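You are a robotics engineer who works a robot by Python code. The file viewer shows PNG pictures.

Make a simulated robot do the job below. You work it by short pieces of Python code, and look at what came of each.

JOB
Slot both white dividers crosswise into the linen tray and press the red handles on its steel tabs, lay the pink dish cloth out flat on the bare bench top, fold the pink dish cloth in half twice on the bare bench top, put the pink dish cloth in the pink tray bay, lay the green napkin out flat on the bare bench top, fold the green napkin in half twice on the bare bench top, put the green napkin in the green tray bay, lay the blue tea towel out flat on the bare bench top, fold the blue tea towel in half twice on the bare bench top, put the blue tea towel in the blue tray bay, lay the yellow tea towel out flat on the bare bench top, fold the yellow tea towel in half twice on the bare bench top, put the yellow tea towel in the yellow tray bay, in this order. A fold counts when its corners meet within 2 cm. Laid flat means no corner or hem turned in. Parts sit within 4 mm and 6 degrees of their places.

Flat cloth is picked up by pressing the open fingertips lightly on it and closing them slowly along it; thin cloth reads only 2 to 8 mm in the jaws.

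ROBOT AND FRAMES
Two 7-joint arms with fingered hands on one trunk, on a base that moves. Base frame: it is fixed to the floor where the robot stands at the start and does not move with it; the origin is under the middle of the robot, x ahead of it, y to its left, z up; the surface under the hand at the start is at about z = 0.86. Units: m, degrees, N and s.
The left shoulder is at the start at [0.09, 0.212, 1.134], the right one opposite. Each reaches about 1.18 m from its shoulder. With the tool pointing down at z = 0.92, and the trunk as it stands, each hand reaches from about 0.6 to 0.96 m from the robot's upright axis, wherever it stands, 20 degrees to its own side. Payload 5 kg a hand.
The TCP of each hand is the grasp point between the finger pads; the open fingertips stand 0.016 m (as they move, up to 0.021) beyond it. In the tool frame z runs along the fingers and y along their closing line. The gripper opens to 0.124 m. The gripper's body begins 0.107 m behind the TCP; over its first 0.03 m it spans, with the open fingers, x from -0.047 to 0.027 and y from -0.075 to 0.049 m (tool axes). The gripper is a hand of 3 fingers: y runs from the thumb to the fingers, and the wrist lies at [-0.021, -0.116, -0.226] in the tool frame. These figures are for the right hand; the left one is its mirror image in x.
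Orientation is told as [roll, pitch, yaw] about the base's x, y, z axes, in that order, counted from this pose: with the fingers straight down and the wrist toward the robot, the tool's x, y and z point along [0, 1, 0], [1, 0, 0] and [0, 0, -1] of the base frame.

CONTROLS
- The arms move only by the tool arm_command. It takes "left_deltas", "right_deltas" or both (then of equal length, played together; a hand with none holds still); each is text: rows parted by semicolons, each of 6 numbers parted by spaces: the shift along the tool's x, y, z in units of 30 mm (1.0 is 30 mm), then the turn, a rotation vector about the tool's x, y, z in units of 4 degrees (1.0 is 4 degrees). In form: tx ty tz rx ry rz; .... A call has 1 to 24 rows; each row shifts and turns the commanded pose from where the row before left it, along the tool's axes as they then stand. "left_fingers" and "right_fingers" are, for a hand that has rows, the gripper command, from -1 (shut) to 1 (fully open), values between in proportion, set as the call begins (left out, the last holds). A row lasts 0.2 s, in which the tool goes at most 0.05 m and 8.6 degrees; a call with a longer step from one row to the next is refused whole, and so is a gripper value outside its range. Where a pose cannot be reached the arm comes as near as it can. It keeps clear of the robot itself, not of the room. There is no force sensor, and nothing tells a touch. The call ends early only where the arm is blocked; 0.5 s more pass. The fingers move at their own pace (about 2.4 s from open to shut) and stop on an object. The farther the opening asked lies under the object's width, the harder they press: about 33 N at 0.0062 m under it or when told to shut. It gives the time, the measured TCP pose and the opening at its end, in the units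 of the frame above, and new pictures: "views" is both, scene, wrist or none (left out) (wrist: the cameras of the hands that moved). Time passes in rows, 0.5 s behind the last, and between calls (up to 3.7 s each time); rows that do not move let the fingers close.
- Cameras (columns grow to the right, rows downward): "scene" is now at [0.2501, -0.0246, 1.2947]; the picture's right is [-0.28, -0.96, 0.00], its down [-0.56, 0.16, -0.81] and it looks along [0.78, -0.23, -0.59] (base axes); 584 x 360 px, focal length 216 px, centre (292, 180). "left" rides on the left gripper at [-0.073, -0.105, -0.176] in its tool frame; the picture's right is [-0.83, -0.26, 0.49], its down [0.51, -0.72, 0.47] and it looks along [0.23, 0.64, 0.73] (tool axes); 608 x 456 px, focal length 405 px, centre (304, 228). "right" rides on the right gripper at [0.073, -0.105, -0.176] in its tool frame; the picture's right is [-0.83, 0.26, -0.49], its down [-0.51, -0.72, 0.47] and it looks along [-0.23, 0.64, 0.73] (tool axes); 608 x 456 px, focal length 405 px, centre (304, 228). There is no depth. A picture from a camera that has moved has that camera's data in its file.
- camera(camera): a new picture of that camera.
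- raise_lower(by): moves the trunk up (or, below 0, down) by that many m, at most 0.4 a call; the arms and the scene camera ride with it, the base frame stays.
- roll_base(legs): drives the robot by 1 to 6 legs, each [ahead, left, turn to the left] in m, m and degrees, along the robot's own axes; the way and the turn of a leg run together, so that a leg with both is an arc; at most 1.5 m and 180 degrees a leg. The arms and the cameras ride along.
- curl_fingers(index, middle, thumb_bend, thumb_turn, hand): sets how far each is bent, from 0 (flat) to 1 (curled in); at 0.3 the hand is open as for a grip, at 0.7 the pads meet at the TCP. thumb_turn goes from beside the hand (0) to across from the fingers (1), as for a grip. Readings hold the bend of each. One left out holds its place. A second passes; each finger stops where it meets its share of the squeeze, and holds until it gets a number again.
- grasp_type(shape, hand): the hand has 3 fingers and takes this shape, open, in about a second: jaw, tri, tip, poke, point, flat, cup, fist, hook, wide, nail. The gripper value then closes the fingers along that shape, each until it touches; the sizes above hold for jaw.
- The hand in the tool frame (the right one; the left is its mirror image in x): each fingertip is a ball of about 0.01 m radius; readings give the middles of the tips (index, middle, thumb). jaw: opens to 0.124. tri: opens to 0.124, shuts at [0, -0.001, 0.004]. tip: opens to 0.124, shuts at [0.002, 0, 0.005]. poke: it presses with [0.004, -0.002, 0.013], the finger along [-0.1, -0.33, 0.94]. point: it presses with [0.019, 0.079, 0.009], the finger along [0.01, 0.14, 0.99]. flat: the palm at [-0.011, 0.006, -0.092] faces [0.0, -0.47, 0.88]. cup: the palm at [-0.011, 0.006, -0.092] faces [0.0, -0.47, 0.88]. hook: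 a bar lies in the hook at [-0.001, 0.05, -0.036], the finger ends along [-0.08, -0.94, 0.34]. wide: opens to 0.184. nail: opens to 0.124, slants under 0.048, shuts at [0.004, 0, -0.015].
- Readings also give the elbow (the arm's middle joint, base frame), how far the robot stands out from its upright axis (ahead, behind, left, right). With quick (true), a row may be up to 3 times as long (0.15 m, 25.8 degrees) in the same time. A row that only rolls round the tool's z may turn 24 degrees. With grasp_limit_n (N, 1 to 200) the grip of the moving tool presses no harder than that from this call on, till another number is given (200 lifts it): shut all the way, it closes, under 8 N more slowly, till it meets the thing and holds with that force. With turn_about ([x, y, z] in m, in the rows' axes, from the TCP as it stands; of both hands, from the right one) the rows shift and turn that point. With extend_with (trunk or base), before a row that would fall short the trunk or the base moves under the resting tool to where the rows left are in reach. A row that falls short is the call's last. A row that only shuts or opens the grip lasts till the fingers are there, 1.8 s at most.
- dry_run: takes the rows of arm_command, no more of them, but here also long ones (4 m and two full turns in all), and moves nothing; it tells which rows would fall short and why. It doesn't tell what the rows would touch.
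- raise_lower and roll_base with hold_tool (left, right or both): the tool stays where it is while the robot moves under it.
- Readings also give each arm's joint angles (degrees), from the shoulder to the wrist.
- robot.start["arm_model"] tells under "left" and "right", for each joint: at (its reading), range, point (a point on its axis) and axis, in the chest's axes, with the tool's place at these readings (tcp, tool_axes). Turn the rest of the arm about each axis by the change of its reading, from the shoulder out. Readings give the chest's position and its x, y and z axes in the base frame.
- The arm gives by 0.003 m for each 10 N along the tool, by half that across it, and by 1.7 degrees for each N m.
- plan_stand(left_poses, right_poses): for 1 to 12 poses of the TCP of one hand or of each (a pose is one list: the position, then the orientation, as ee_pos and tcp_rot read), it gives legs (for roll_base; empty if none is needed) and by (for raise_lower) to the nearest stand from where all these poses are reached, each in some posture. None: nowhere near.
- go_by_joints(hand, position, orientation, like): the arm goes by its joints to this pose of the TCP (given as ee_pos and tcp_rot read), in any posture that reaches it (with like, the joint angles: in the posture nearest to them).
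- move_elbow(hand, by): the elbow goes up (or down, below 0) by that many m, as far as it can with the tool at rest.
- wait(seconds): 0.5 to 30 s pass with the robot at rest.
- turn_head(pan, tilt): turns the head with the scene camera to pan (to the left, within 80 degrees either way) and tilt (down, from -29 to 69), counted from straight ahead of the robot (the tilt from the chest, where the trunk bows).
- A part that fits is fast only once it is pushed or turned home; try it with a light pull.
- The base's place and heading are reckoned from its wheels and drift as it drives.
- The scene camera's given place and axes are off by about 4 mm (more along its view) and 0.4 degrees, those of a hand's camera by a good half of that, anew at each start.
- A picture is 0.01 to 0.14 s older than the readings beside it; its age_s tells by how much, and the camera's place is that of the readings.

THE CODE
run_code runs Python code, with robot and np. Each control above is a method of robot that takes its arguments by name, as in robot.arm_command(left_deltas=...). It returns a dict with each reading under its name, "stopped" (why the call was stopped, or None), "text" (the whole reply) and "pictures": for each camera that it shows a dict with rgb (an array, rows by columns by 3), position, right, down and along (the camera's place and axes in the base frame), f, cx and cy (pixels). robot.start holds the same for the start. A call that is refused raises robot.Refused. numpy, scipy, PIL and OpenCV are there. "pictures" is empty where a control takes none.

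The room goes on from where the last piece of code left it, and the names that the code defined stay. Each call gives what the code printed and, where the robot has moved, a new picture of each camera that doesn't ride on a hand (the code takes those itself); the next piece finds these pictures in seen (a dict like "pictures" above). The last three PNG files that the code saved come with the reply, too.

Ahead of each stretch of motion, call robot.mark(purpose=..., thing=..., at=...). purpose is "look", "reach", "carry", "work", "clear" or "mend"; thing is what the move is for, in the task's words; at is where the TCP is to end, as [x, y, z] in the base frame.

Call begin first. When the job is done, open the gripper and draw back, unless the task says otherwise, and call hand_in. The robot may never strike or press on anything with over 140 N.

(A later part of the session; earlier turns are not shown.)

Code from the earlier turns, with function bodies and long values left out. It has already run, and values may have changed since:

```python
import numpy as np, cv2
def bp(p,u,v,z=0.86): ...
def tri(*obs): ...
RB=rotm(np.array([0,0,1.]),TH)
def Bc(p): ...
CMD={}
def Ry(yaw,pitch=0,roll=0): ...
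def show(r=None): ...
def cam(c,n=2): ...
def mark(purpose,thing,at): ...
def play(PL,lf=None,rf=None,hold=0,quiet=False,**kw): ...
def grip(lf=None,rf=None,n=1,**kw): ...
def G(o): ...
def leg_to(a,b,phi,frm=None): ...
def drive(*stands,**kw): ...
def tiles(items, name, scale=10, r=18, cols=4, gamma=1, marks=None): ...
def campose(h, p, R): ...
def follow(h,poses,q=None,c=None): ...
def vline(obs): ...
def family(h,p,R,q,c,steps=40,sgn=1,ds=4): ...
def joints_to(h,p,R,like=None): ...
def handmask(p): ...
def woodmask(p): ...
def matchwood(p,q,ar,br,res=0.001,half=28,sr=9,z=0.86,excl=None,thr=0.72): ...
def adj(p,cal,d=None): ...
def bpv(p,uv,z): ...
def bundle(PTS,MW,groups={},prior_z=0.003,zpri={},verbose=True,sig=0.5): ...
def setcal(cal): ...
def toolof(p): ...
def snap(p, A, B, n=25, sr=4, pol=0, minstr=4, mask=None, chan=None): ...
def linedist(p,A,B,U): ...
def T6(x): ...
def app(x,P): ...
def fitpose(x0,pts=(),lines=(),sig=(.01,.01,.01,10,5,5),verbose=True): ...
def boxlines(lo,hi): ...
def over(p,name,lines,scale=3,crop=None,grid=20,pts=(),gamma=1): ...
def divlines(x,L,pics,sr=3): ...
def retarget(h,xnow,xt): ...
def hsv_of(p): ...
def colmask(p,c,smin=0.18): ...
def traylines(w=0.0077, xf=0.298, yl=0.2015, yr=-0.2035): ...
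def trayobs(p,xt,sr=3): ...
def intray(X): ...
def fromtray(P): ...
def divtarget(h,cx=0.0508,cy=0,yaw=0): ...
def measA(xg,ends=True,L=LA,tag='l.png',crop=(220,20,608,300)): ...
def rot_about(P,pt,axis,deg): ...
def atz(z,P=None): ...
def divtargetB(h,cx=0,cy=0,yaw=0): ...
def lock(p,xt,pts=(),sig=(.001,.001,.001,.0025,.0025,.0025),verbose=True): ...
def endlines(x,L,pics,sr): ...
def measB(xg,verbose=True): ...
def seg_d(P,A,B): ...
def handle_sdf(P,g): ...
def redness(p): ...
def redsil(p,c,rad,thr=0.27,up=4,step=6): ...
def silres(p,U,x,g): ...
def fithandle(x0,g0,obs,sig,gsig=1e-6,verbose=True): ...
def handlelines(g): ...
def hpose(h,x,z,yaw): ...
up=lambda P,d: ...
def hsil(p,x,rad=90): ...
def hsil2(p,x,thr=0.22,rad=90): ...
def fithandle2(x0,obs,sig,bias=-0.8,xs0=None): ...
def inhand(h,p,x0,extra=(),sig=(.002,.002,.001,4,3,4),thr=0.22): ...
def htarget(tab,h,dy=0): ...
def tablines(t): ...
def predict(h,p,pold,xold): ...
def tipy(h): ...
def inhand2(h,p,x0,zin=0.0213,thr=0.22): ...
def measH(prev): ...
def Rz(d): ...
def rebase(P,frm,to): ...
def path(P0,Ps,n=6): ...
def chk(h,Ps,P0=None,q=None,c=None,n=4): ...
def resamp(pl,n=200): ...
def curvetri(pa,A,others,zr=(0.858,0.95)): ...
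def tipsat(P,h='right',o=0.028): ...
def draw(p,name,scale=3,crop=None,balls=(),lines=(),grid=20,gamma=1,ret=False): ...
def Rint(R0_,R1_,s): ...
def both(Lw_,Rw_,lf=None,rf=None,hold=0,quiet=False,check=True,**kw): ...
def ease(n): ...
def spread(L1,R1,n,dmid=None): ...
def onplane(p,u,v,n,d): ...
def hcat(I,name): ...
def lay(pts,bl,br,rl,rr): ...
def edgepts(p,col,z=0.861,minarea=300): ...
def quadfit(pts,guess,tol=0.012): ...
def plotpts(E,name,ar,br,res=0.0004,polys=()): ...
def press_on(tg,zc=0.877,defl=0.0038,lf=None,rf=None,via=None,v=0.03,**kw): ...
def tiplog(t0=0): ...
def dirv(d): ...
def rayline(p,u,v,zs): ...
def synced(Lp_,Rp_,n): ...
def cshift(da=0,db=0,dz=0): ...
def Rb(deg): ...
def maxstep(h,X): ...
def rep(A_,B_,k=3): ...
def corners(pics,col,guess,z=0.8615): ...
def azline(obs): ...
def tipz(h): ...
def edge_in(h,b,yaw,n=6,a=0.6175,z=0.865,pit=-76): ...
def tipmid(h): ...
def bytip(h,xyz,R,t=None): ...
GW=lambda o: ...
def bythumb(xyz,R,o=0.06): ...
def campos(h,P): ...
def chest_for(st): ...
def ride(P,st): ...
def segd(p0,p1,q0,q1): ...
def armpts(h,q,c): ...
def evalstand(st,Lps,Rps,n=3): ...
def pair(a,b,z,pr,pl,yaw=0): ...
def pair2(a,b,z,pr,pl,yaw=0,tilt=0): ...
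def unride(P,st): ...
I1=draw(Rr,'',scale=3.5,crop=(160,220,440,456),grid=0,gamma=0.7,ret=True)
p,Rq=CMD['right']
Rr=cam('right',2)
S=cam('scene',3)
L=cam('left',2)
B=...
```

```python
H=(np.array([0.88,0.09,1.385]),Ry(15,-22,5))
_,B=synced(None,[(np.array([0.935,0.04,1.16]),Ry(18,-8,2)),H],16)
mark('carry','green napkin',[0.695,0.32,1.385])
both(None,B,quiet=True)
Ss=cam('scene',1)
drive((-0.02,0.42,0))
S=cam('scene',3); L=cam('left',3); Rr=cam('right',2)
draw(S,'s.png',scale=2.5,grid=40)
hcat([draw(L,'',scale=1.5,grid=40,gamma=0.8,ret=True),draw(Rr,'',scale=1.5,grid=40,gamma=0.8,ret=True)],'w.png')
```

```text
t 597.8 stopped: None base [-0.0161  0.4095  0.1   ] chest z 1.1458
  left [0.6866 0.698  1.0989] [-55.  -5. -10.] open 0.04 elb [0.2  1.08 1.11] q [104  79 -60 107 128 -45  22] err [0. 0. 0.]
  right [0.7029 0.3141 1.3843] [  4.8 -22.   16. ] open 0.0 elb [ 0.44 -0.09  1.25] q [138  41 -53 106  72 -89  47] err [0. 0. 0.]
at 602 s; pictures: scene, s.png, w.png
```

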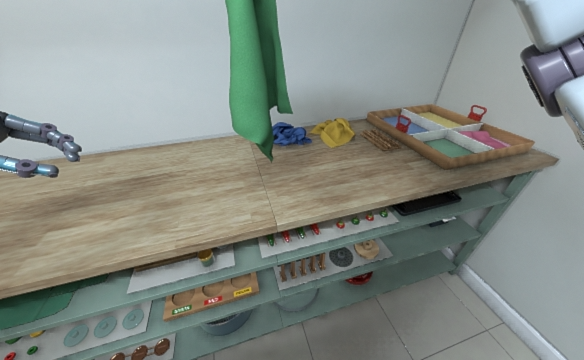

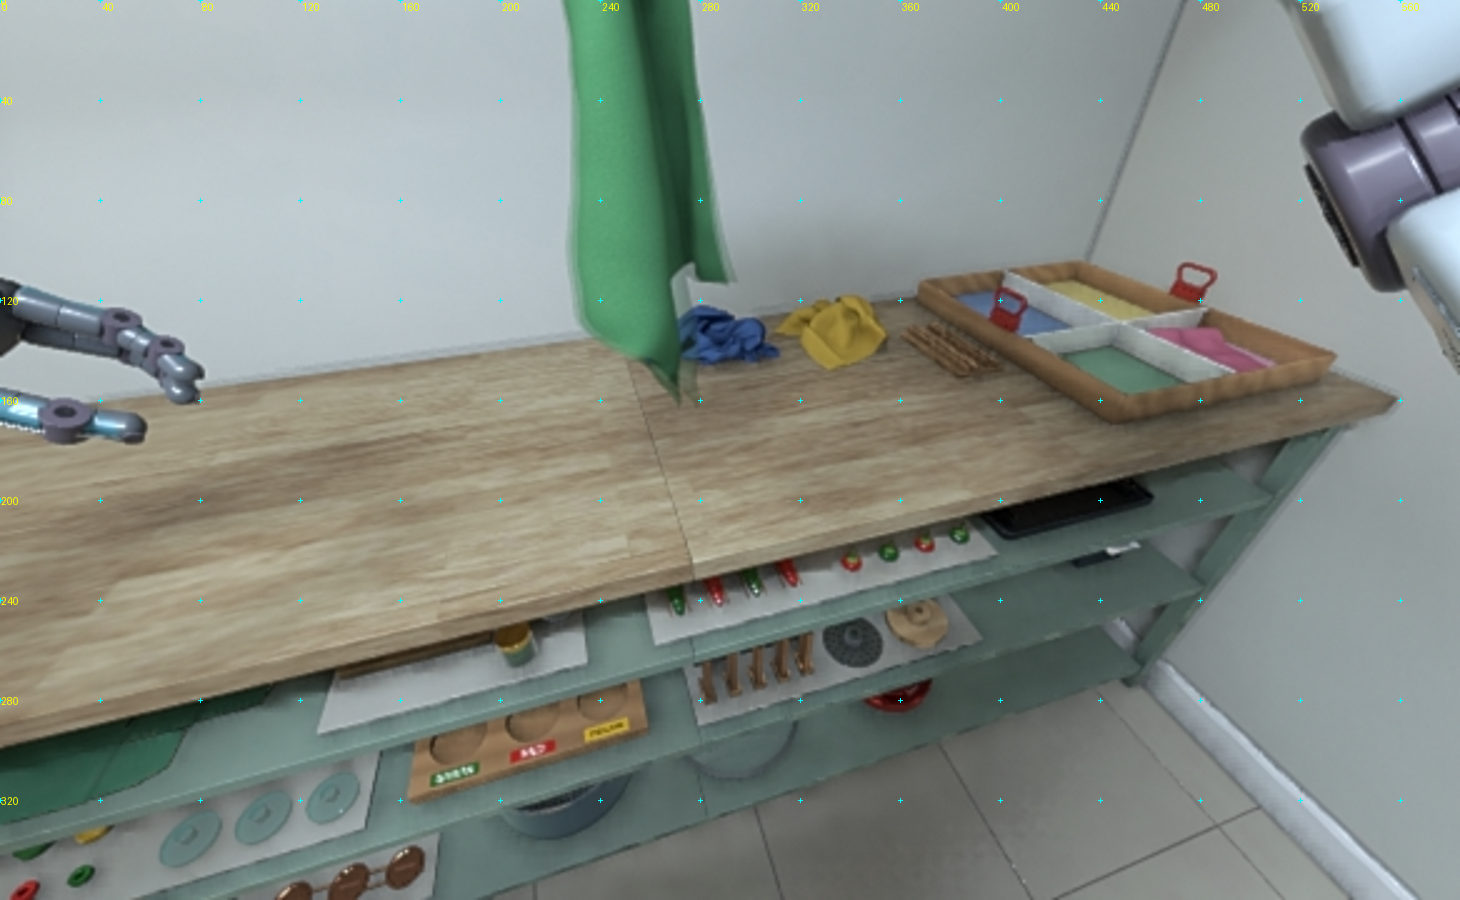

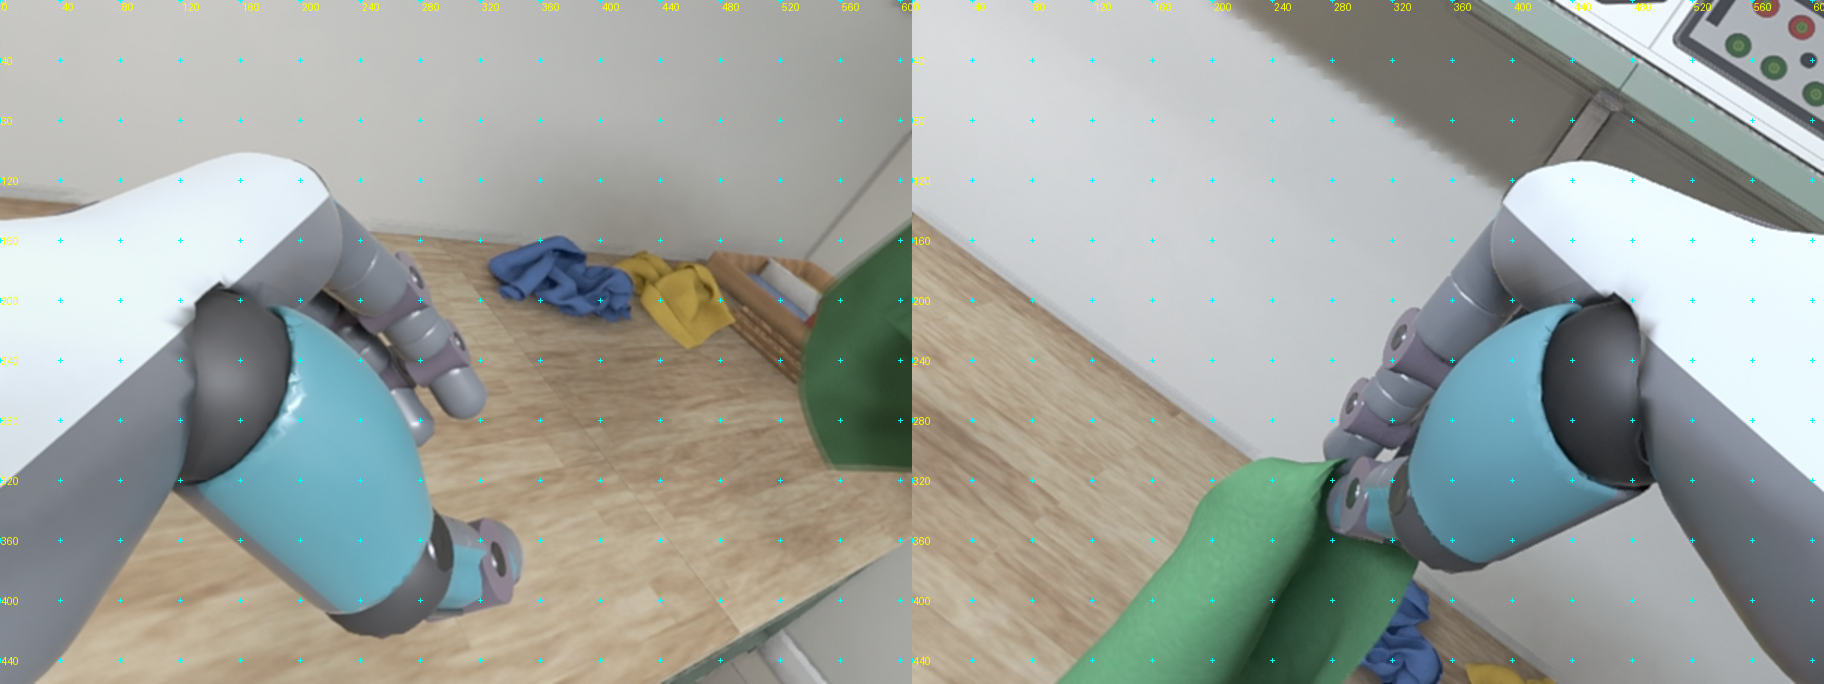

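```python
S=cam('scene',3); L=cam('left',3)
hcat([draw(S,'',scale=5,crop=(200,0,320,180),grid=20,gamma=0.7,ret=True),draw(L,'',scale=4,crop=(480,130,608,355),grid=20,gamma=0.6,ret=True)],'a.png')
print(np.round(S['position'],3),np.round(L['position'],3))
for u,v in [(272,161),(292,112),(278,104),(232,125)]:
    X=bp(S,u,v,1.0); d=X-S['position']; t=(0.72-S['position'][0])/d[0]; print((u,v),np.round(S['position']+t*d,3))
```

```text
[0.235 0.385 1.299] [0.59  0.82  1.248]
(272, 161) [0.72  0.3   1.005]
(292, 112) [0.72  0.244 1.129]
(278, 104) [0.72  0.277 1.151]
(232, 125) [0.72  0.385 1.114]
at 602 s; pictures: a.png
```

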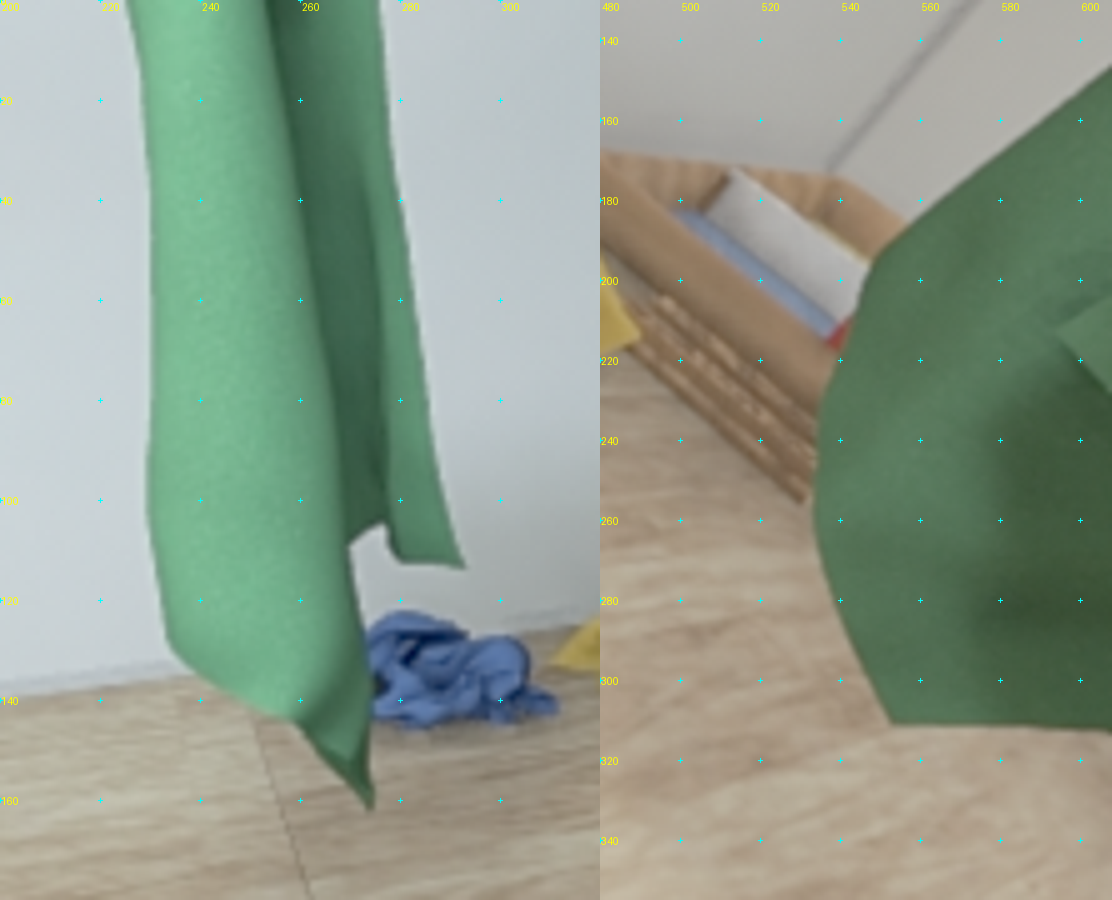

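```python
print('C',tri((S,274,162),(L,553,311)))
def ray(p,u,v):
    d=p['along']+p['right']*(u-p['cx'])/p['f']+p['down']*(v-p['cy'])/p['f']; return d/np.linalg.norm(d)
def atb(p,u,v,b):
    d=ray(p,u,v); return p['position']+d*(b-p['position'][1])/d[1]
def ata(p,u,v,a):
    d=ray(p,u,v); return p['position']+d*(a-p['position'][0])/d[0]
for b in (0.30,0.34,0.38): print(b,np.round(atb(L,594,214,b),3),np.round(atb(L,548,196,b),3),np.round(atb(L,533,255,b),3))
print(np.round(tipz('right'),3))
```

```text
C (array([0.6826, 0.3024, 1.0225]), [array([-0.1,  0.5]), array([ 0.4, -1. ])])
0.3 [0.727 0.3   1.134] [0.777 0.3   1.12 ] [0.743 0.3   1.054]
0.34 [0.716 0.34  1.143] [0.763 0.34  1.13 ] [0.731 0.34  1.069]
0.38 [0.705 0.38  1.152] [0.748 0.38  1.14 ] [0.719 0.38  1.084]
[[0.708 0.325 1.382]
 [0.711 0.302 1.38 ]
 [0.694 0.312 1.376]]
at 602 s; pictures: none, as the robot has not moved
```

```python
mark('reach','green napkin',[0.71,0.37,1.16])
LP=(np.array([0.70,0.485,1.17]),Ry(-10,-3,-66))
A,_=synced([LP],None,8); rep(A,None)
both(A,None)
robot.wait(seconds=0.5) if False else None
L2_=cam('left',3); S=cam('scene',3)
hcat([draw(S,'',scale=5,crop=(160,0,320,180),grid=20,gamma=0.7,ret=True),draw(L2_,'',scale=2.6,crop=(260,110,608,456),grid=20,gamma=0.6,ret=True)],'a.png')
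```

```text
left step (np.float64(0.035), np.float64(1.7)) [[105, 77, -60, 108, 126, -44, 25], [109, 71, -62, 112, 118, -40, 40], [114, 64, -65, 114, 109, -35, 55], [115, 62, -66, 114, 107, -34, 58]] e 0.0
t 604.5 stopped: None base [-0.0165  0.4099  0.2   ] chest z 1.1464
  left [0.6973 0.4856 1.1716] [-66.   -3.1 -10. ] open 0.04 elb [0.33 1.03 1.11] q [115  62 -66 114 107 -34  59] err [-2.7  0.6  1.6]
  right [0.7011 0.3157 1.3838] [  4.8 -22.   16. ] open 0.0 elb [ 0.44 -0.09  1.25] q [138  41 -53 106  72 -89  47] err [-1.8  1.6 -0.5]
at 605 s; pictures: scene, a.png
```

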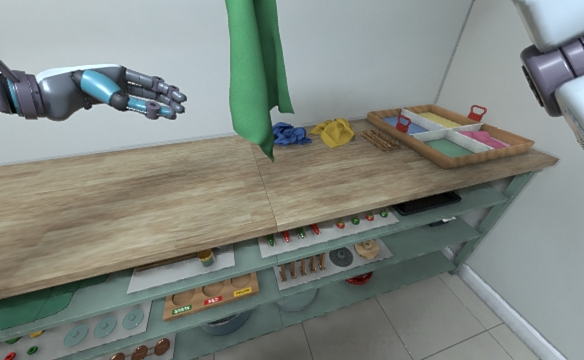

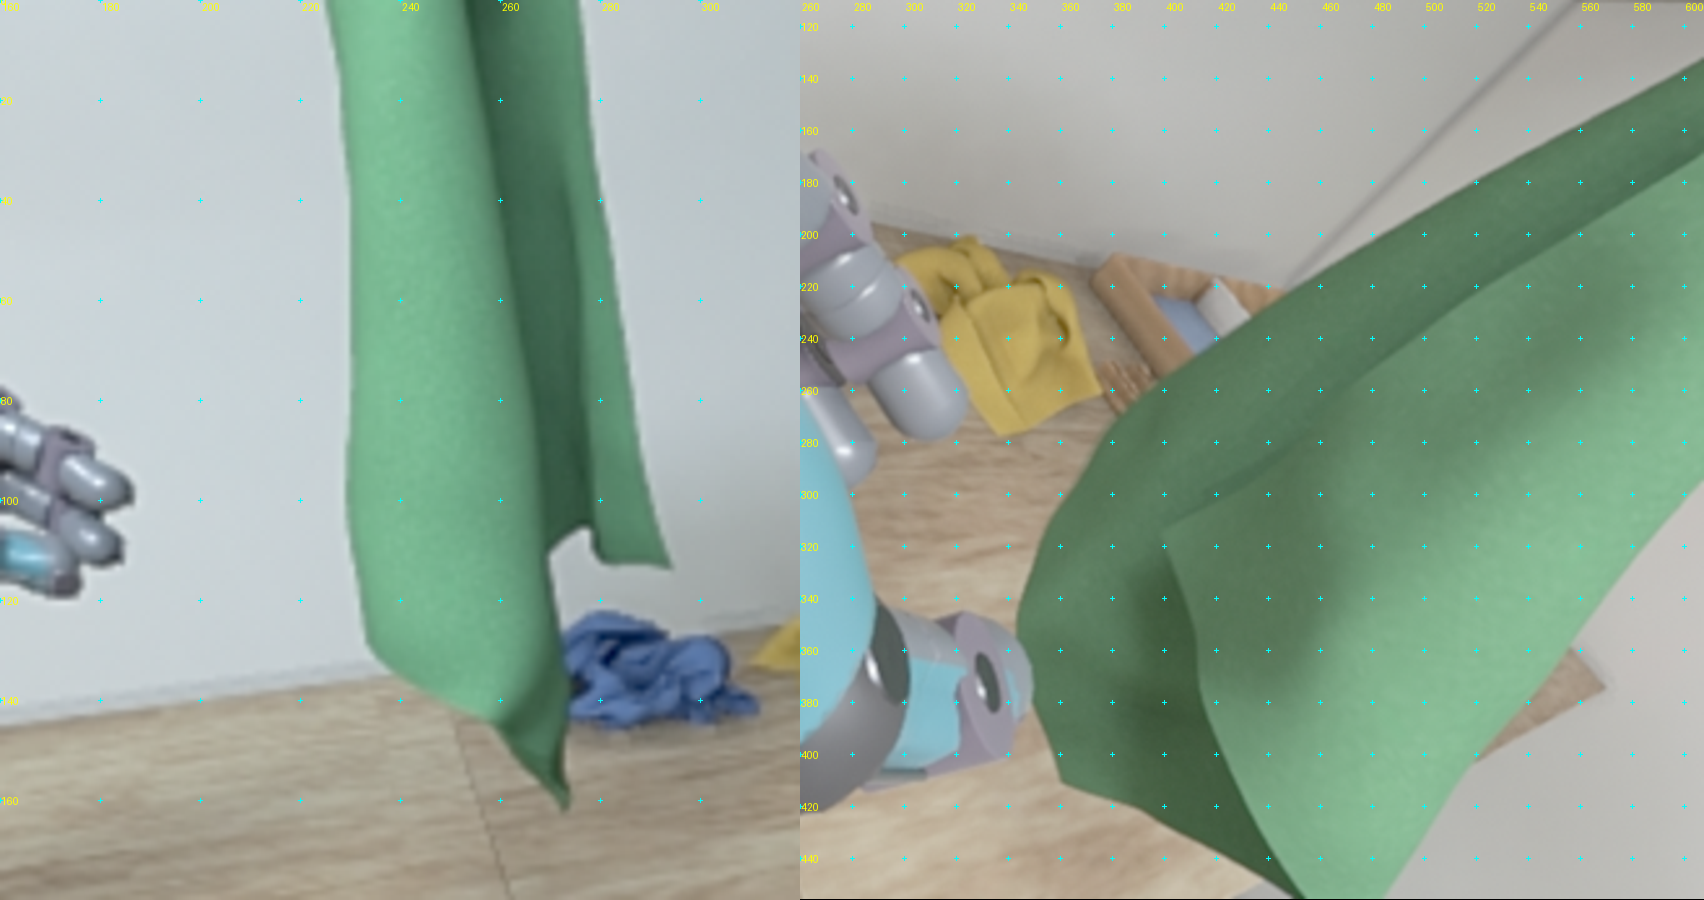

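```python
print('B',tri((L,594,214),(L2_,399,314)),'C',tri((S,274,162),(L2_,361,411)))
lowS=[(233,128),(240,134),(250,140),(258,144)]
lowL=[(399,314),(406,335),(412,355),(413,378),(422,400),(437,430),(453,455)]
curvetri(S,[(231,115),(233,128),(240,134),(250,140)],[(L2_,lowL)],(1.0,1.25))
print('far lobe hem')
curvetri(L,[(548,196),(538,222),(533,255),(541,285)],[(L2_,[(395,260),(378,277),(358,307),(346,335),(343,352),(349,380),(361,411)])],(0.98,1.25))
```

```text
B (array([0.7109, 0.3562, 1.1463]), [array([0.6, 0.7]), array([-0.5, -1. ])]) C (array([0.6828, 0.3029, 1.0222]), [array([-0.3,  0.6]), array([ 1. , -1.3])])
(231, 115) [0.673 0.384 1.152] 0.4
(233, 128) [0.638 0.384 1.139] 0.3
(240, 134) [0.623 0.374 1.132] 0.2
(250, 140) [0.615 0.358 1.121] 0.2
far lobe hem
(548, 196) [0.793 0.256 1.109] 0.2
(538, 222) [0.764 0.305 1.09 ] 0.2
(533, 255) [0.733 0.332 1.066] 0.2
(541, 285) [0.706 0.326 1.044] 0.2
at 605 s; pictures: none, as the robot has not moved
```

```python
H=(np.array([0.745,0.335,1.335]),Ry(102,-22,8))
LP=(np.array([0.69,0.475,1.125]),Ry(0,-3,-68))
A,B=synced([LP],[H],14); rep(A,B)
mark('carry','green napkin',H[0])
r=both(A,B,hold=3)
L=cam('left',1); 
```

```text
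left step (np.float64(0.004), np.float64(0.9)) [[115, 62, -67, 114, 106, -34, 59], [115, 63, -68, 116, 101, -31, 64], [116, 64, -70, 118, 94, -29, 72], [115, 64, -72, 121, 85, -27, 81], [114, 65, -72, 122, 78, -26, 88], [114, 65, -72, 123, 76, -26, 90]] e 0.0002
right step (np.float64(0.006), np.float64(7.8)) [[137, 41, -52, 105, 74, -87, 43], [132, 41, -48, 99, 86, -80, 25], [128, 37, -43, 88, 102, -81, 0], [126, 30, -40, 74, 115, -92, -22], [128, 23, -40, 60, 122, -104, -36], [128, 21, -40, 57, 123, -107, -39]] e 0.0
t 609.6 stopped: None base [-0.0168  0.4095  0.3   ] chest z 1.1468
  left [0.6876 0.4773 1.1241] [-67.7  -3.1  -0.3] open 0.04 elb [0.31 1.04 1.11] q [113  65 -71 123  77 -27  89] err [-2.4  2.3 -0.9]
  right [0.7428 0.3355 1.336 ] [  8. -22. 102.] open 0.0 elb [0.53 0.04 1.2 ] q [ 128   21  -38   58  122 -107  -39] err [-2.2  0.5  1. ]
at 610 s; pictures: scene
```

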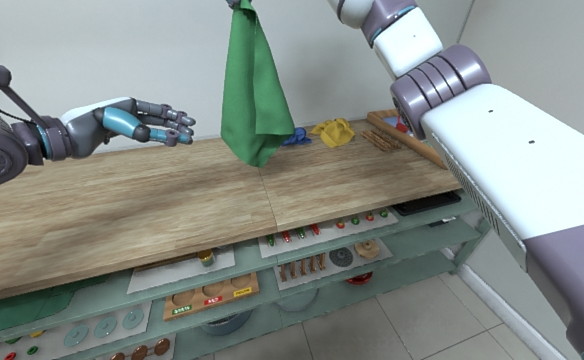

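```python
L=cam('left',3); S=cam('scene',3)
hcat([draw(S,'',scale=5,crop=(160,0,320,200),grid=20,gamma=0.7,ret=True),draw(L,'',scale=2.6,crop=(260,70,608,456),grid=20,gamma=0.6,ret=True)],'a.png')
```

```text
at 611 s; pictures: a.png
```

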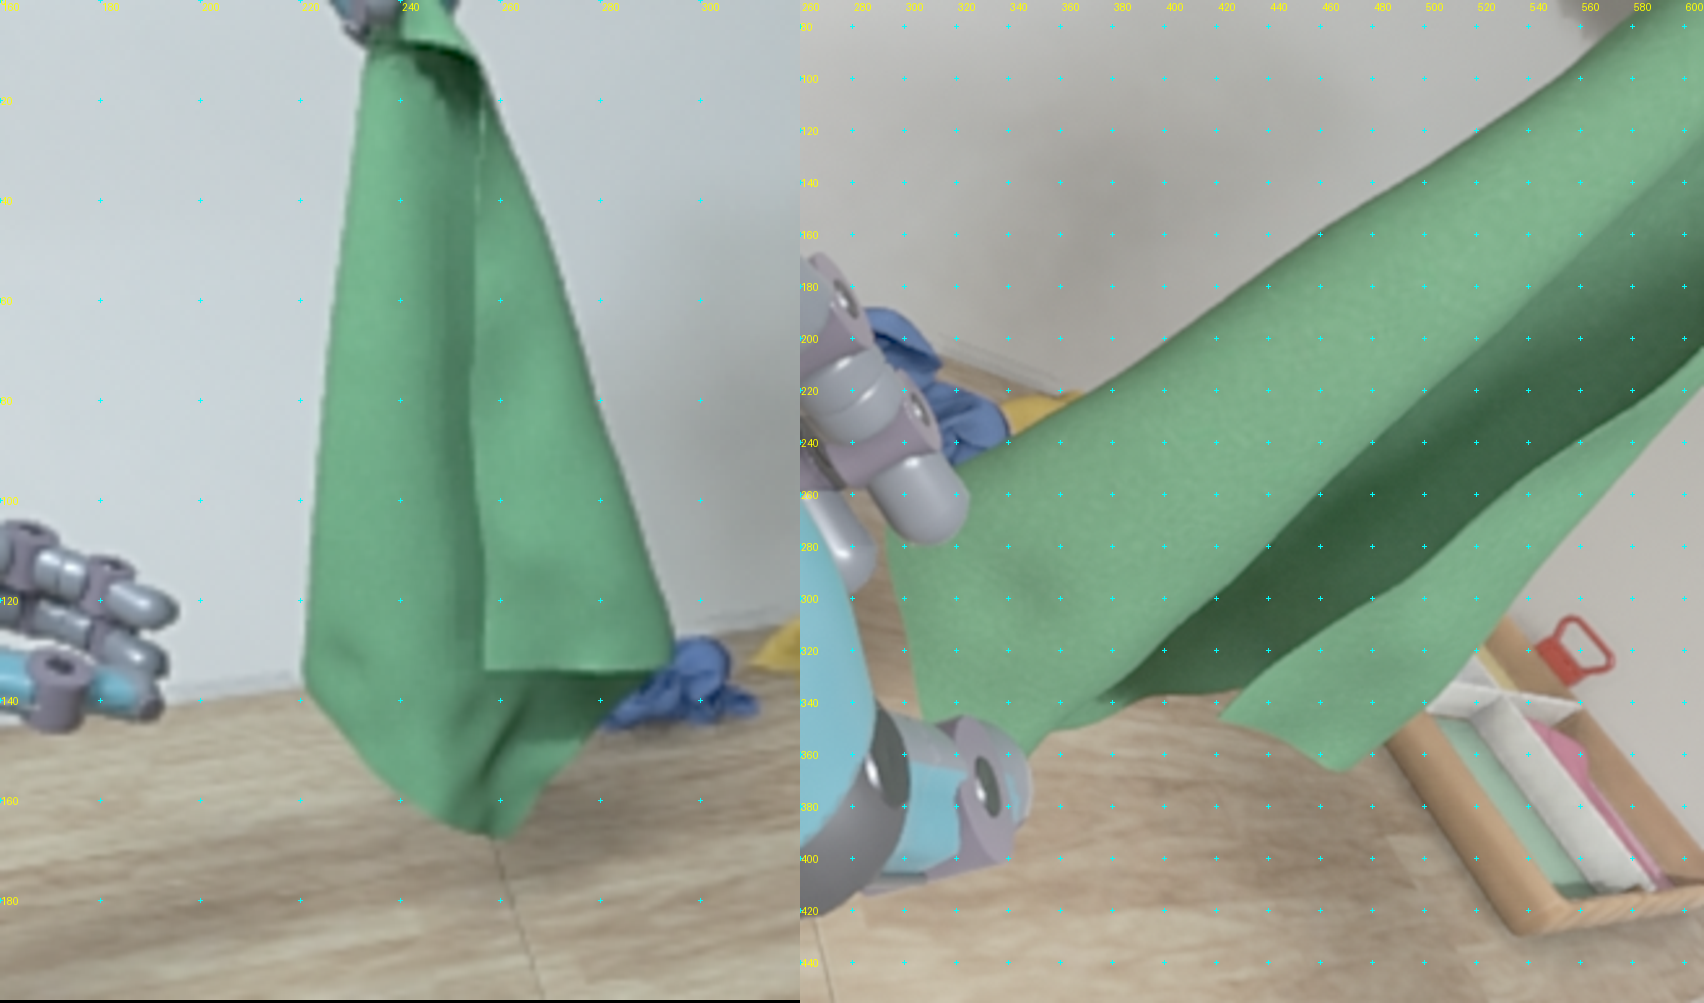

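```python
Bc=tri((S,257,134),(L,421.5,346)); print(Bc)
print('low'); lo=curvetri(S,[(263,134),(270,134),(278,134.3)],[(L,[(421.5,346),(440,353),(460,364),(466,366),(472,365)])],(1.0,1.25))
print('side'); si=curvetri(S,[(256.7,122),(255.6,110),(254.6,95),(254.3,70)],[(L,[(421.5,346),(440,326),(465,309),(490,294),(515,274),(540,252),(580,224),(607,204)])],(1.0,1.35))
print('lobe'); curvetri(S,[(222,137),(232,151),(245,162)],[(L,[(318,248),(292,272),(305,345),(320,375),(345,362)])],(0.9,1.25))
print(np.round(atb(L,420,305,0.36),3),np.round(atb(L,420,305,0.33),3))
```

```text
(array([0.6983, 0.3337, 1.0963]), [array([ 0.1, -0.4]), array([-0.8,  1. ])])
low
(263, 134) [0.702 0.32  1.092] 0.1
(270, 134) [0.699 0.304 1.091] 0.2
(278, 134.3) [0.694 0.286 1.09 ] 0.1
side
(256.7, 122) [0.702 0.331 1.122] 0.7
(255.6, 110) [0.701 0.331 1.149] 0.6
(254.6, 95) [0.7  0.33 1.18] 0.8
(254.3, 70) [0.7   0.325 1.226] 0.7
lobe
(222, 137) [0.767 0.414 1.069] 0.2
(232, 151) [0.737 0.396 1.042] 0.1
(245, 162) [0.717 0.37  1.016] 2.7
[0.711 0.36  1.127] [0.727 0.33  1.112]
at 611 s; pictures: none, as the robot has not moved
```

```python
Rq=Ry(18,-2,-68)
Pf=(np.array([0.697,0.314,1.118]),Rq)
A,_=synced([(np.array([0.696,0.39,1.121]),Rq),Pf],None,10); rep(A,None)
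mark('reach','green napkin',Pf[0])
both(A,None,lf=GW(0.032))
print(np.round(tipz('left'),4))
L=cam('left',2); S=cam('scene',2)
hcat([draw(S,'',scale=8,crop=(200,80,310,180),grid=0,gamma=0.7,ret=True),draw(L,'',scale=3.2,crop=(220,200,480,450),grid=0,gamma=0.6,ret=True)],'a.png')
```

```text
left step (np.float64(0.02), np.float64(4.2)) [[113, 64, -70, 124, 67, -29, 98], [109, 55, -66, 129, 41, -46, 125], [108, 46, -66, 130, 31, -59, 133], [109, 40, -67, 128, 28, -62, 135], [109, 40, -67, 128, 28, -62, 135]] e 0.0001
t 613.8 stopped: None base [-0.0168  0.4094  0.3   ] chest z 1.1463
Traceback (most recent call last):
  File "code305", line 6, in <module>
    both(A,None,lf=GW(0.032))
    ~~~~^^^^^^^^^^^^^^^^^^^^^
  File "code111", line 24, in both
    if not quiet: show()
                  ~~~~^^
TypeError: 'tuple' object is not callable
at 614 s; pictures: scene
```

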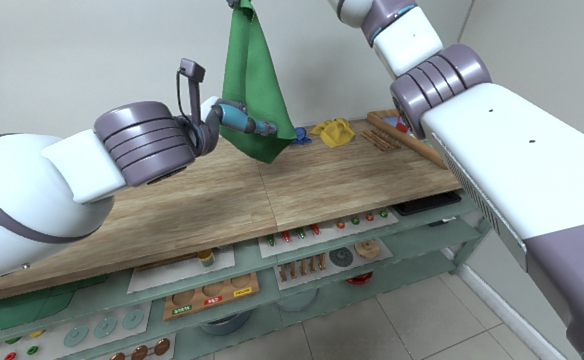

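```python
import types
import linecache
def Bc(x): return RB.T@np.asarray(x,float)
show()
PROT=set(k for k,v in globals().items() if isinstance(v,types.FunctionType)); print(sorted(PROT))
print(np.round(tipz('left'),4))
L=cam('left',2); S=cam('scene',2)
hcat([draw(S,'',scale=8,crop=(200,80,310,180),grid=0,gamma=0.7,ret=True),draw(L,'',scale=3.2,crop=(220,200,480,450),grid=0,gamma=0.6,ret=True)],'a.png')
```

```text
t 613.8 stopped: None base [-0.0168  0.4094  0.3   ] chest z 1.1463
  left [0.6969 0.3154 1.1181] [-68.   -2.4  17.9] open 0.0316 elb [0.45 0.9  1.05] q [109  40 -68 129  28 -62 135] err [-0.1  1.4  0.1]
  right [0.7422 0.3368 1.3374] [  8. -22. 102.] open 0.0 elb [0.53 0.05 1.2 ] q [ 128   21  -39   57  122 -107  -39] err [-2.8  1.8  2.4]
['Bc', 'G', 'GW', 'R2rpy', 'Rb', 'Rint', 'Ry', 'Rz', 'T6', 'W', 'adj', 'app', 'armpts', 'ata', 'atb', 'atz', 'azline', 'baseB', 'best_ik', 'both', 'boxlines', 'bp', 'bpv', 'bundle', 'bythumb', 'bytip', 'cam', 'campos', 'campose', 'chestB', 'chest_at', 'chest_for', 'chest_of', 'chk', 'colmask', 'corners', 'cost', 'cshift', 'curvetri', 'dense', 'dirv', 'divlines', 'divtarget', 'divtargetB', 'draw', 'drive', 'dry', 'ease', 'edge_in', 'edgepts', 'endlines', 'evalstand', 'family', 'fithandle', 'fithandle2', 'fitpose', 'fk', 'fn', 'follow', 'fromtray', 'go', 'grip', 'handle_sdf', 'handlelines', 'handmask', 'hcat', 'hpose', 'hsil', 'hsil2', 'hsv_of', 'htarget', 'ik', 'inhand', 'inhand2', 'intray', 'joints_to', 'lay', 'least_squares', 'leg_to', 'linedist', 'lock', 'map_coordinates', 'mark', 'matchwood', 'maxstep', 'measA', 'measB', 'measH', 'onplane', 'ortho', 'over', 'pair', 'pair2', 'path', 'plan', 'play', 'plotpts', 'pose', 'predict', 'press_on', 'prof', 'proj', 'quadfit', 'ray', 'rayline', 'rebase', 'recal', 'redness', 'redsil',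 'rep', 'resamp', 'retarget', 'ride', 'rot_about', 'rotm', 'rows_of', 'rpy2R', 'sample', 'save', 'seg_d', 'segd', 'setcal', 'show', 'silres', 'slerp', 'snap', 'sols', 'spread', 'sync', 'synced', 'tablines', 'tiles', 'tiplog', 'tipmid', 'tipsat', 'tipy', 'tipz', 'toB', 'toolof', 'top', 'traylines', 'trayobs', 'tri', 'unride', 'up', 'upd', 'vline', 'woodmask', 'wts']
[[0.7224 0.3152 1.1254]
 [0.7219 0.3246 1.1025]
 [0.6724 0.3036 1.1157]]
at 616 s; pictures: a.png
```

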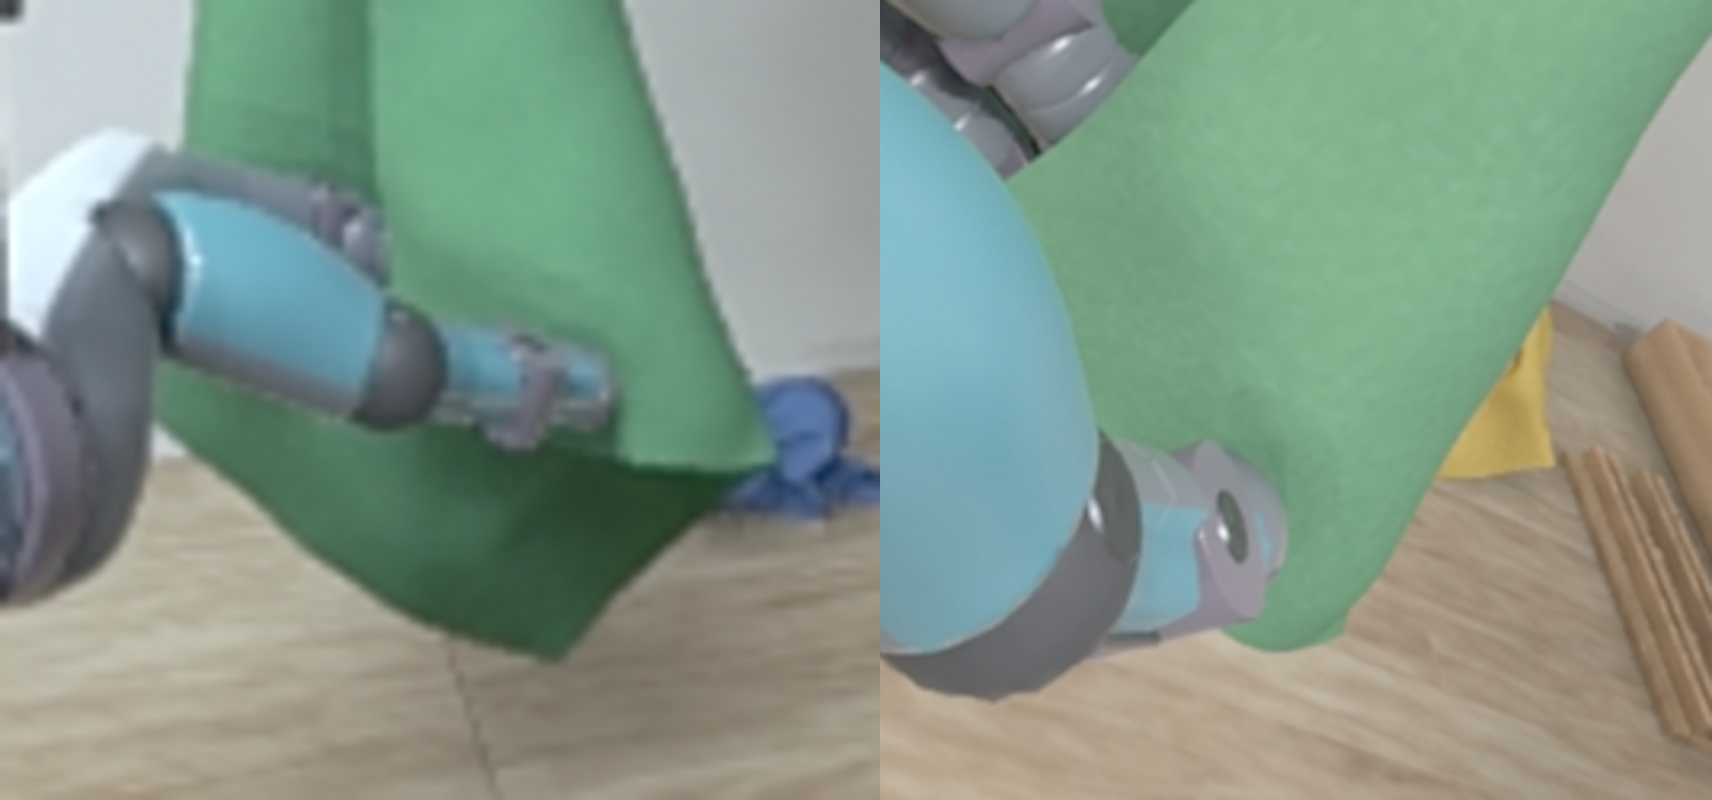

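```python
keys=sorted([k for k in linecache.cache if k.startswith('code')],key=lambda k:int(k[4:]))
idx=[k for k in keys if any('spread(' in l or 'lay(' in l for l in linecache.cache[k][2])]
print(idx)
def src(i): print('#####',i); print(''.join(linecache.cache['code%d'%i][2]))
last=[int(k[4:]) for k in idx if int(k[4:])<280][-3:]
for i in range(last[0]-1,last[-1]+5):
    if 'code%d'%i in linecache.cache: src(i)
```

```text
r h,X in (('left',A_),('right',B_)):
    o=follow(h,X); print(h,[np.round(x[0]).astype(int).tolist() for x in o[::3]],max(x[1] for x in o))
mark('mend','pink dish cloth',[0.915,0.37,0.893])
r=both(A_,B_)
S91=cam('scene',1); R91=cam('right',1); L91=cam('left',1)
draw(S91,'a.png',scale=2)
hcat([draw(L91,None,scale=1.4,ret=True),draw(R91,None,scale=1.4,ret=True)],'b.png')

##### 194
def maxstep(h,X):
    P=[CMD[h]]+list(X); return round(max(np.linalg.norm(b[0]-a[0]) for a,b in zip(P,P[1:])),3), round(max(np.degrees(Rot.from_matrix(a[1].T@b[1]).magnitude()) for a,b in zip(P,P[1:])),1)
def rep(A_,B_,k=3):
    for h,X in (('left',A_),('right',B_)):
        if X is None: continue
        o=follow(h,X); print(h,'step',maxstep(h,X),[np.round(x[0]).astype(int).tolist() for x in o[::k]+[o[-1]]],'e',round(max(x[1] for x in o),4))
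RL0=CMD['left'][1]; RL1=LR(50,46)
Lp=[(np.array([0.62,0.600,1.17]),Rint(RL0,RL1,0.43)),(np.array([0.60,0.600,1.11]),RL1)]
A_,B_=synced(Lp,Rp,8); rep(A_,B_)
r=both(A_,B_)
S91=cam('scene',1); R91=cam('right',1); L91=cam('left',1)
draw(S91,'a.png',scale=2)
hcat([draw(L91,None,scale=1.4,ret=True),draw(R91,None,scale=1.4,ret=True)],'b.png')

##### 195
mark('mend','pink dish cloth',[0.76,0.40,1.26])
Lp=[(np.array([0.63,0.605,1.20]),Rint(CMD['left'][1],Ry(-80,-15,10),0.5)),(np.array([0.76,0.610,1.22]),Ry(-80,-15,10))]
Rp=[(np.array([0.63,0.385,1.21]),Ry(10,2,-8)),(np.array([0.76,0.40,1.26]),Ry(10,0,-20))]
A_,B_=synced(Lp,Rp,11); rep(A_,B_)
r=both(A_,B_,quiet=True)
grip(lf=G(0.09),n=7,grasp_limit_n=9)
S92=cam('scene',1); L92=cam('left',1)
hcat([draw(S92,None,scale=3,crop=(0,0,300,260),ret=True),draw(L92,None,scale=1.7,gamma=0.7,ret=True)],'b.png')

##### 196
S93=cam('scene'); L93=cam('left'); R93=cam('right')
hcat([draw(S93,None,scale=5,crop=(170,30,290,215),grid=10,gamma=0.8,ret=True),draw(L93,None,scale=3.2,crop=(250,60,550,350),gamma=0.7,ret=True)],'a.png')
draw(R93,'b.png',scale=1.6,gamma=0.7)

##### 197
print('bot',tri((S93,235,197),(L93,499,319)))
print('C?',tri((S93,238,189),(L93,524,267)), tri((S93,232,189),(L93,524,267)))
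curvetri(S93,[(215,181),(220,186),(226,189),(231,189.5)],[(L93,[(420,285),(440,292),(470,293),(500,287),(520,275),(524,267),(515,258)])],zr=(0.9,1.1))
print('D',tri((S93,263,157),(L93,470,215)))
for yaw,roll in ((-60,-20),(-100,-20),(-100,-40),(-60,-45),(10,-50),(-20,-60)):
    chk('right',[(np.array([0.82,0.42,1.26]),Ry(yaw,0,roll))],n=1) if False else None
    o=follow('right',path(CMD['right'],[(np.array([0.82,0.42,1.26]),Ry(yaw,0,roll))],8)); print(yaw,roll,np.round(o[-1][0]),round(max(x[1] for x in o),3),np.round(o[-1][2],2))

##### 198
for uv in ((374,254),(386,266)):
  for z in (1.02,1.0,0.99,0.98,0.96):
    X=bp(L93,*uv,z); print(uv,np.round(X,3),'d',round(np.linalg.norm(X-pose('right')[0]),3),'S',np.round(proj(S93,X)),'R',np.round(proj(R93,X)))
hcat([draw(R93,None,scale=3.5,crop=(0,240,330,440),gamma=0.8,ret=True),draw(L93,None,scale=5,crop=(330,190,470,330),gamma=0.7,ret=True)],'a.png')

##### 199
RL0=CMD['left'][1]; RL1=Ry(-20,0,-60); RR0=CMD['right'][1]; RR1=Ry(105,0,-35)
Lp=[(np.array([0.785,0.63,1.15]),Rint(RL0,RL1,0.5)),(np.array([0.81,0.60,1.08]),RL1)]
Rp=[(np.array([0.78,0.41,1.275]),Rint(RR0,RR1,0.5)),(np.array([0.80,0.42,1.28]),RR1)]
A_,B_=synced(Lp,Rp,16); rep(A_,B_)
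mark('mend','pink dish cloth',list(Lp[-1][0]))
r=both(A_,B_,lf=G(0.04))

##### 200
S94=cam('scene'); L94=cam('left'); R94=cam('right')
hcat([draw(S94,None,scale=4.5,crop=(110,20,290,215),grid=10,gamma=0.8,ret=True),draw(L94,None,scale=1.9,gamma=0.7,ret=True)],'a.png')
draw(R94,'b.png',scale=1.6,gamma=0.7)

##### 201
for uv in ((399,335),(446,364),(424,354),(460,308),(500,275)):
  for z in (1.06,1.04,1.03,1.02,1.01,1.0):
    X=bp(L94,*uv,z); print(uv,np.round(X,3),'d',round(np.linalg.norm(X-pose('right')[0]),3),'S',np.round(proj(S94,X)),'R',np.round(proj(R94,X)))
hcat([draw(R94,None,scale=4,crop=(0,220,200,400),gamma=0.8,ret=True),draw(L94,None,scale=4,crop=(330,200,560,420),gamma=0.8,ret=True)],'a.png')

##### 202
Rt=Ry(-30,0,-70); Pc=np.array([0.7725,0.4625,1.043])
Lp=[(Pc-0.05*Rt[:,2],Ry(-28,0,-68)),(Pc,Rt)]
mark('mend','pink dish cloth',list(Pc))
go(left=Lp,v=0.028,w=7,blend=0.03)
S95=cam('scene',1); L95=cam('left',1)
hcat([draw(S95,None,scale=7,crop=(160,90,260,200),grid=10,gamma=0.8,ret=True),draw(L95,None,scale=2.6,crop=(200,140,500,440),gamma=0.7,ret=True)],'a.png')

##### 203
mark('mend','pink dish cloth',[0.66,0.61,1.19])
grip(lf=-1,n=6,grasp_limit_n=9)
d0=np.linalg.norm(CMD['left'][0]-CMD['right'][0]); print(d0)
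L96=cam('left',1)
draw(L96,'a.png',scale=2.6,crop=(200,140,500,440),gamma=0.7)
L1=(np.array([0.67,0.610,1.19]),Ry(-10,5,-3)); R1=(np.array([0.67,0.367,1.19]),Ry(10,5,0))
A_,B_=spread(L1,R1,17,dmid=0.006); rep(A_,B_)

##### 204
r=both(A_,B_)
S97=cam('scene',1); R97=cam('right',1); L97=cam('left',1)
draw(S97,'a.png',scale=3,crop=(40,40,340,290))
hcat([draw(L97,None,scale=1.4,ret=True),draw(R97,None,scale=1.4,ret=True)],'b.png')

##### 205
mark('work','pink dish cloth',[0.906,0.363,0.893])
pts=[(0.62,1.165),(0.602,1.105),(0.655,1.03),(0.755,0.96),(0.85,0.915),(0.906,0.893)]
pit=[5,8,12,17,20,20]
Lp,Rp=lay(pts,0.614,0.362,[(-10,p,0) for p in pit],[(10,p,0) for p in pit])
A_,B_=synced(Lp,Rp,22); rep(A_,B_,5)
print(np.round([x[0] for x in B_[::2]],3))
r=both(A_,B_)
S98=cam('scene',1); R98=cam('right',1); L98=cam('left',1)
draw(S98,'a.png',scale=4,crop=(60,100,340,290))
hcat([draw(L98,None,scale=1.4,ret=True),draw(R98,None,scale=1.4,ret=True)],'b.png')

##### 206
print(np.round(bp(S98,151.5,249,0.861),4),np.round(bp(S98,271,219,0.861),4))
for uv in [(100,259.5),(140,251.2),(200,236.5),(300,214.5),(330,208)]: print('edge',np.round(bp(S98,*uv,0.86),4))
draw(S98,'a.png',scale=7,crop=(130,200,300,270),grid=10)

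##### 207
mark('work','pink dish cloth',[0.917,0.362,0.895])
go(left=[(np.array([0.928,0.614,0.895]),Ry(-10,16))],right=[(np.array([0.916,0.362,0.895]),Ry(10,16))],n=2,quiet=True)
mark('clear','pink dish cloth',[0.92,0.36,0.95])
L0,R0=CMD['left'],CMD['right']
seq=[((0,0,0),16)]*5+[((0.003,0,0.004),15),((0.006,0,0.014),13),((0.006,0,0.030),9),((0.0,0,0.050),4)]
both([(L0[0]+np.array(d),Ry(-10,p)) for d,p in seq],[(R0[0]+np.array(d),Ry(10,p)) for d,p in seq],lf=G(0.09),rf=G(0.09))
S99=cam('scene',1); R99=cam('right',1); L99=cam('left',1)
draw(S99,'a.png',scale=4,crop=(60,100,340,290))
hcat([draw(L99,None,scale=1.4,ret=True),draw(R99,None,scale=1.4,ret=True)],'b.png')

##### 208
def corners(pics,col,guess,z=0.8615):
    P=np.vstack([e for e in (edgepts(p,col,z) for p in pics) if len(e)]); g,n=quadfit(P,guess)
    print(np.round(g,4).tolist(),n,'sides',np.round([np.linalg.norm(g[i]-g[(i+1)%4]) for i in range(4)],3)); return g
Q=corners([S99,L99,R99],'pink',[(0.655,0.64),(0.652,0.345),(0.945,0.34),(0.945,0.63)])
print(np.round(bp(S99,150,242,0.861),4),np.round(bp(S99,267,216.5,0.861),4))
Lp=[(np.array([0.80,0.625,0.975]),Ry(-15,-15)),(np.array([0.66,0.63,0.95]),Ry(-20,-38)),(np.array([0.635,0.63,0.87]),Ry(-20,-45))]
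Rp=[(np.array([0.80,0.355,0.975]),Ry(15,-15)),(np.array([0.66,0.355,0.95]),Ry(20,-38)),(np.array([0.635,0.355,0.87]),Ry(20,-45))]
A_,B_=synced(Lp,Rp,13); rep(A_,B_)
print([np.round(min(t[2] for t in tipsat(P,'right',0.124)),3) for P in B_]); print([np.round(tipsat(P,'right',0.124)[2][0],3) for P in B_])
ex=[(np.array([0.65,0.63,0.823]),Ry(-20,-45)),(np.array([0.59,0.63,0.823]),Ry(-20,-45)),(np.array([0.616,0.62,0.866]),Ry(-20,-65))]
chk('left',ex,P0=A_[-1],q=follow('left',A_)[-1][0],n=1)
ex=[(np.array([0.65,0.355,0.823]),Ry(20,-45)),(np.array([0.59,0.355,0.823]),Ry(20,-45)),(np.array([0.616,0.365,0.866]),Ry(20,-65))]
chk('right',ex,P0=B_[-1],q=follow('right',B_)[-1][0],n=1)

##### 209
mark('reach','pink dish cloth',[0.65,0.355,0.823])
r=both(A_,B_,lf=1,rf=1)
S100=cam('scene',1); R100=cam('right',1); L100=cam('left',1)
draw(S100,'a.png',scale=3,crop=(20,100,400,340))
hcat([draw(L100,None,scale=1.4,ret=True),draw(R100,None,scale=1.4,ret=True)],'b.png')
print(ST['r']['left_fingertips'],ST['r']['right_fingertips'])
at 616 s; pictures: none, as the robot has not moved
```

```python
mark('work','green napkin',[0.67,0.60,1.19])
grip(lf=-1,n=4,grasp_limit_n=12)
d0=np.linalg.norm(np.mean(tipz('left'),0)-np.mean(tipz('right'),0)); print(d0,np.linalg.norm(CMD['left'][0]-CMD['right'][0]))
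L=cam('left',1); draw(L,'l.png',scale=3,crop=(220,200,480,450),grid=0,gamma=0.6)
L1=(np.array([0.66,0.602,1.175]),Ry(-10,5,-3)); R1=(np.array([0.66,0.376,1.175]),Ry(10,5,0))
A,B=spread(L1,R1,17,dmid=0.006); rep(A,B)
print([round(float(np.linalg.norm(campos('left',x)-campos('right',y))),3) for x,y in zip(A,B)])
```

```text
t 617.3 stopped: None base [-0.0167  0.4094  0.3   ] chest z 1.1463
  left [0.6969 0.3154 1.118 ] [-68.   -2.4  17.9] open 0.0013 elb [0.45 0.9  1.05] q [109  40 -68 129  28 -62 135] err [-0.1  1.4  0. ]
  right [0.7422 0.337  1.3375] [  8. -22. 102.] open 0.0 elb [0.53 0.05 1.2 ] q [ 128   21  -39   57  122 -107  -39] err [-2.8  2.   2.5]
0.22349518513332178 0.22323530186778243
left step (np.float64(0.023), np.float64(5.2)) [[110, 42, -68, 129, 31, -61, 132], [116, 49, -70, 129, 46, -59, 119], [124, 55, -72, 127, 64, -60, 98], [130, 58, -73, 122, 79, -69, 77], [135, 58, -73, 117, 85, -80, 61], [139, 56, -74, 114, 88, -88, 51], [140, 56, -75, 113, 88, -90, 49]] e 0.0
right step (np.float64(0.016), np.float64(7.1)) [[128, 22, -39, 60, 121, -105, -36], [126, 28, -41, 71, 116, -98, -23], [126, 34, -46, 85, 107, -91, -4], [128, 39, -52, 97, 95, -88, 19], [131, 39, -59, 106, 85, -93, 41], [133, 36, -64, 110, 79, -100, 58], [133, 35, -66, 111, 78, -101, 62]] e 0.0
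[0.376, 0.373, 0.369, 0.364, 0.356, 0.345, 0.332, 0.315, 0.295, 0.273, 0.249, 0.224, 0.199, 0.176, 0.154, 0.136, 0.122]
at 618 s; pictures: scene, l.png
```

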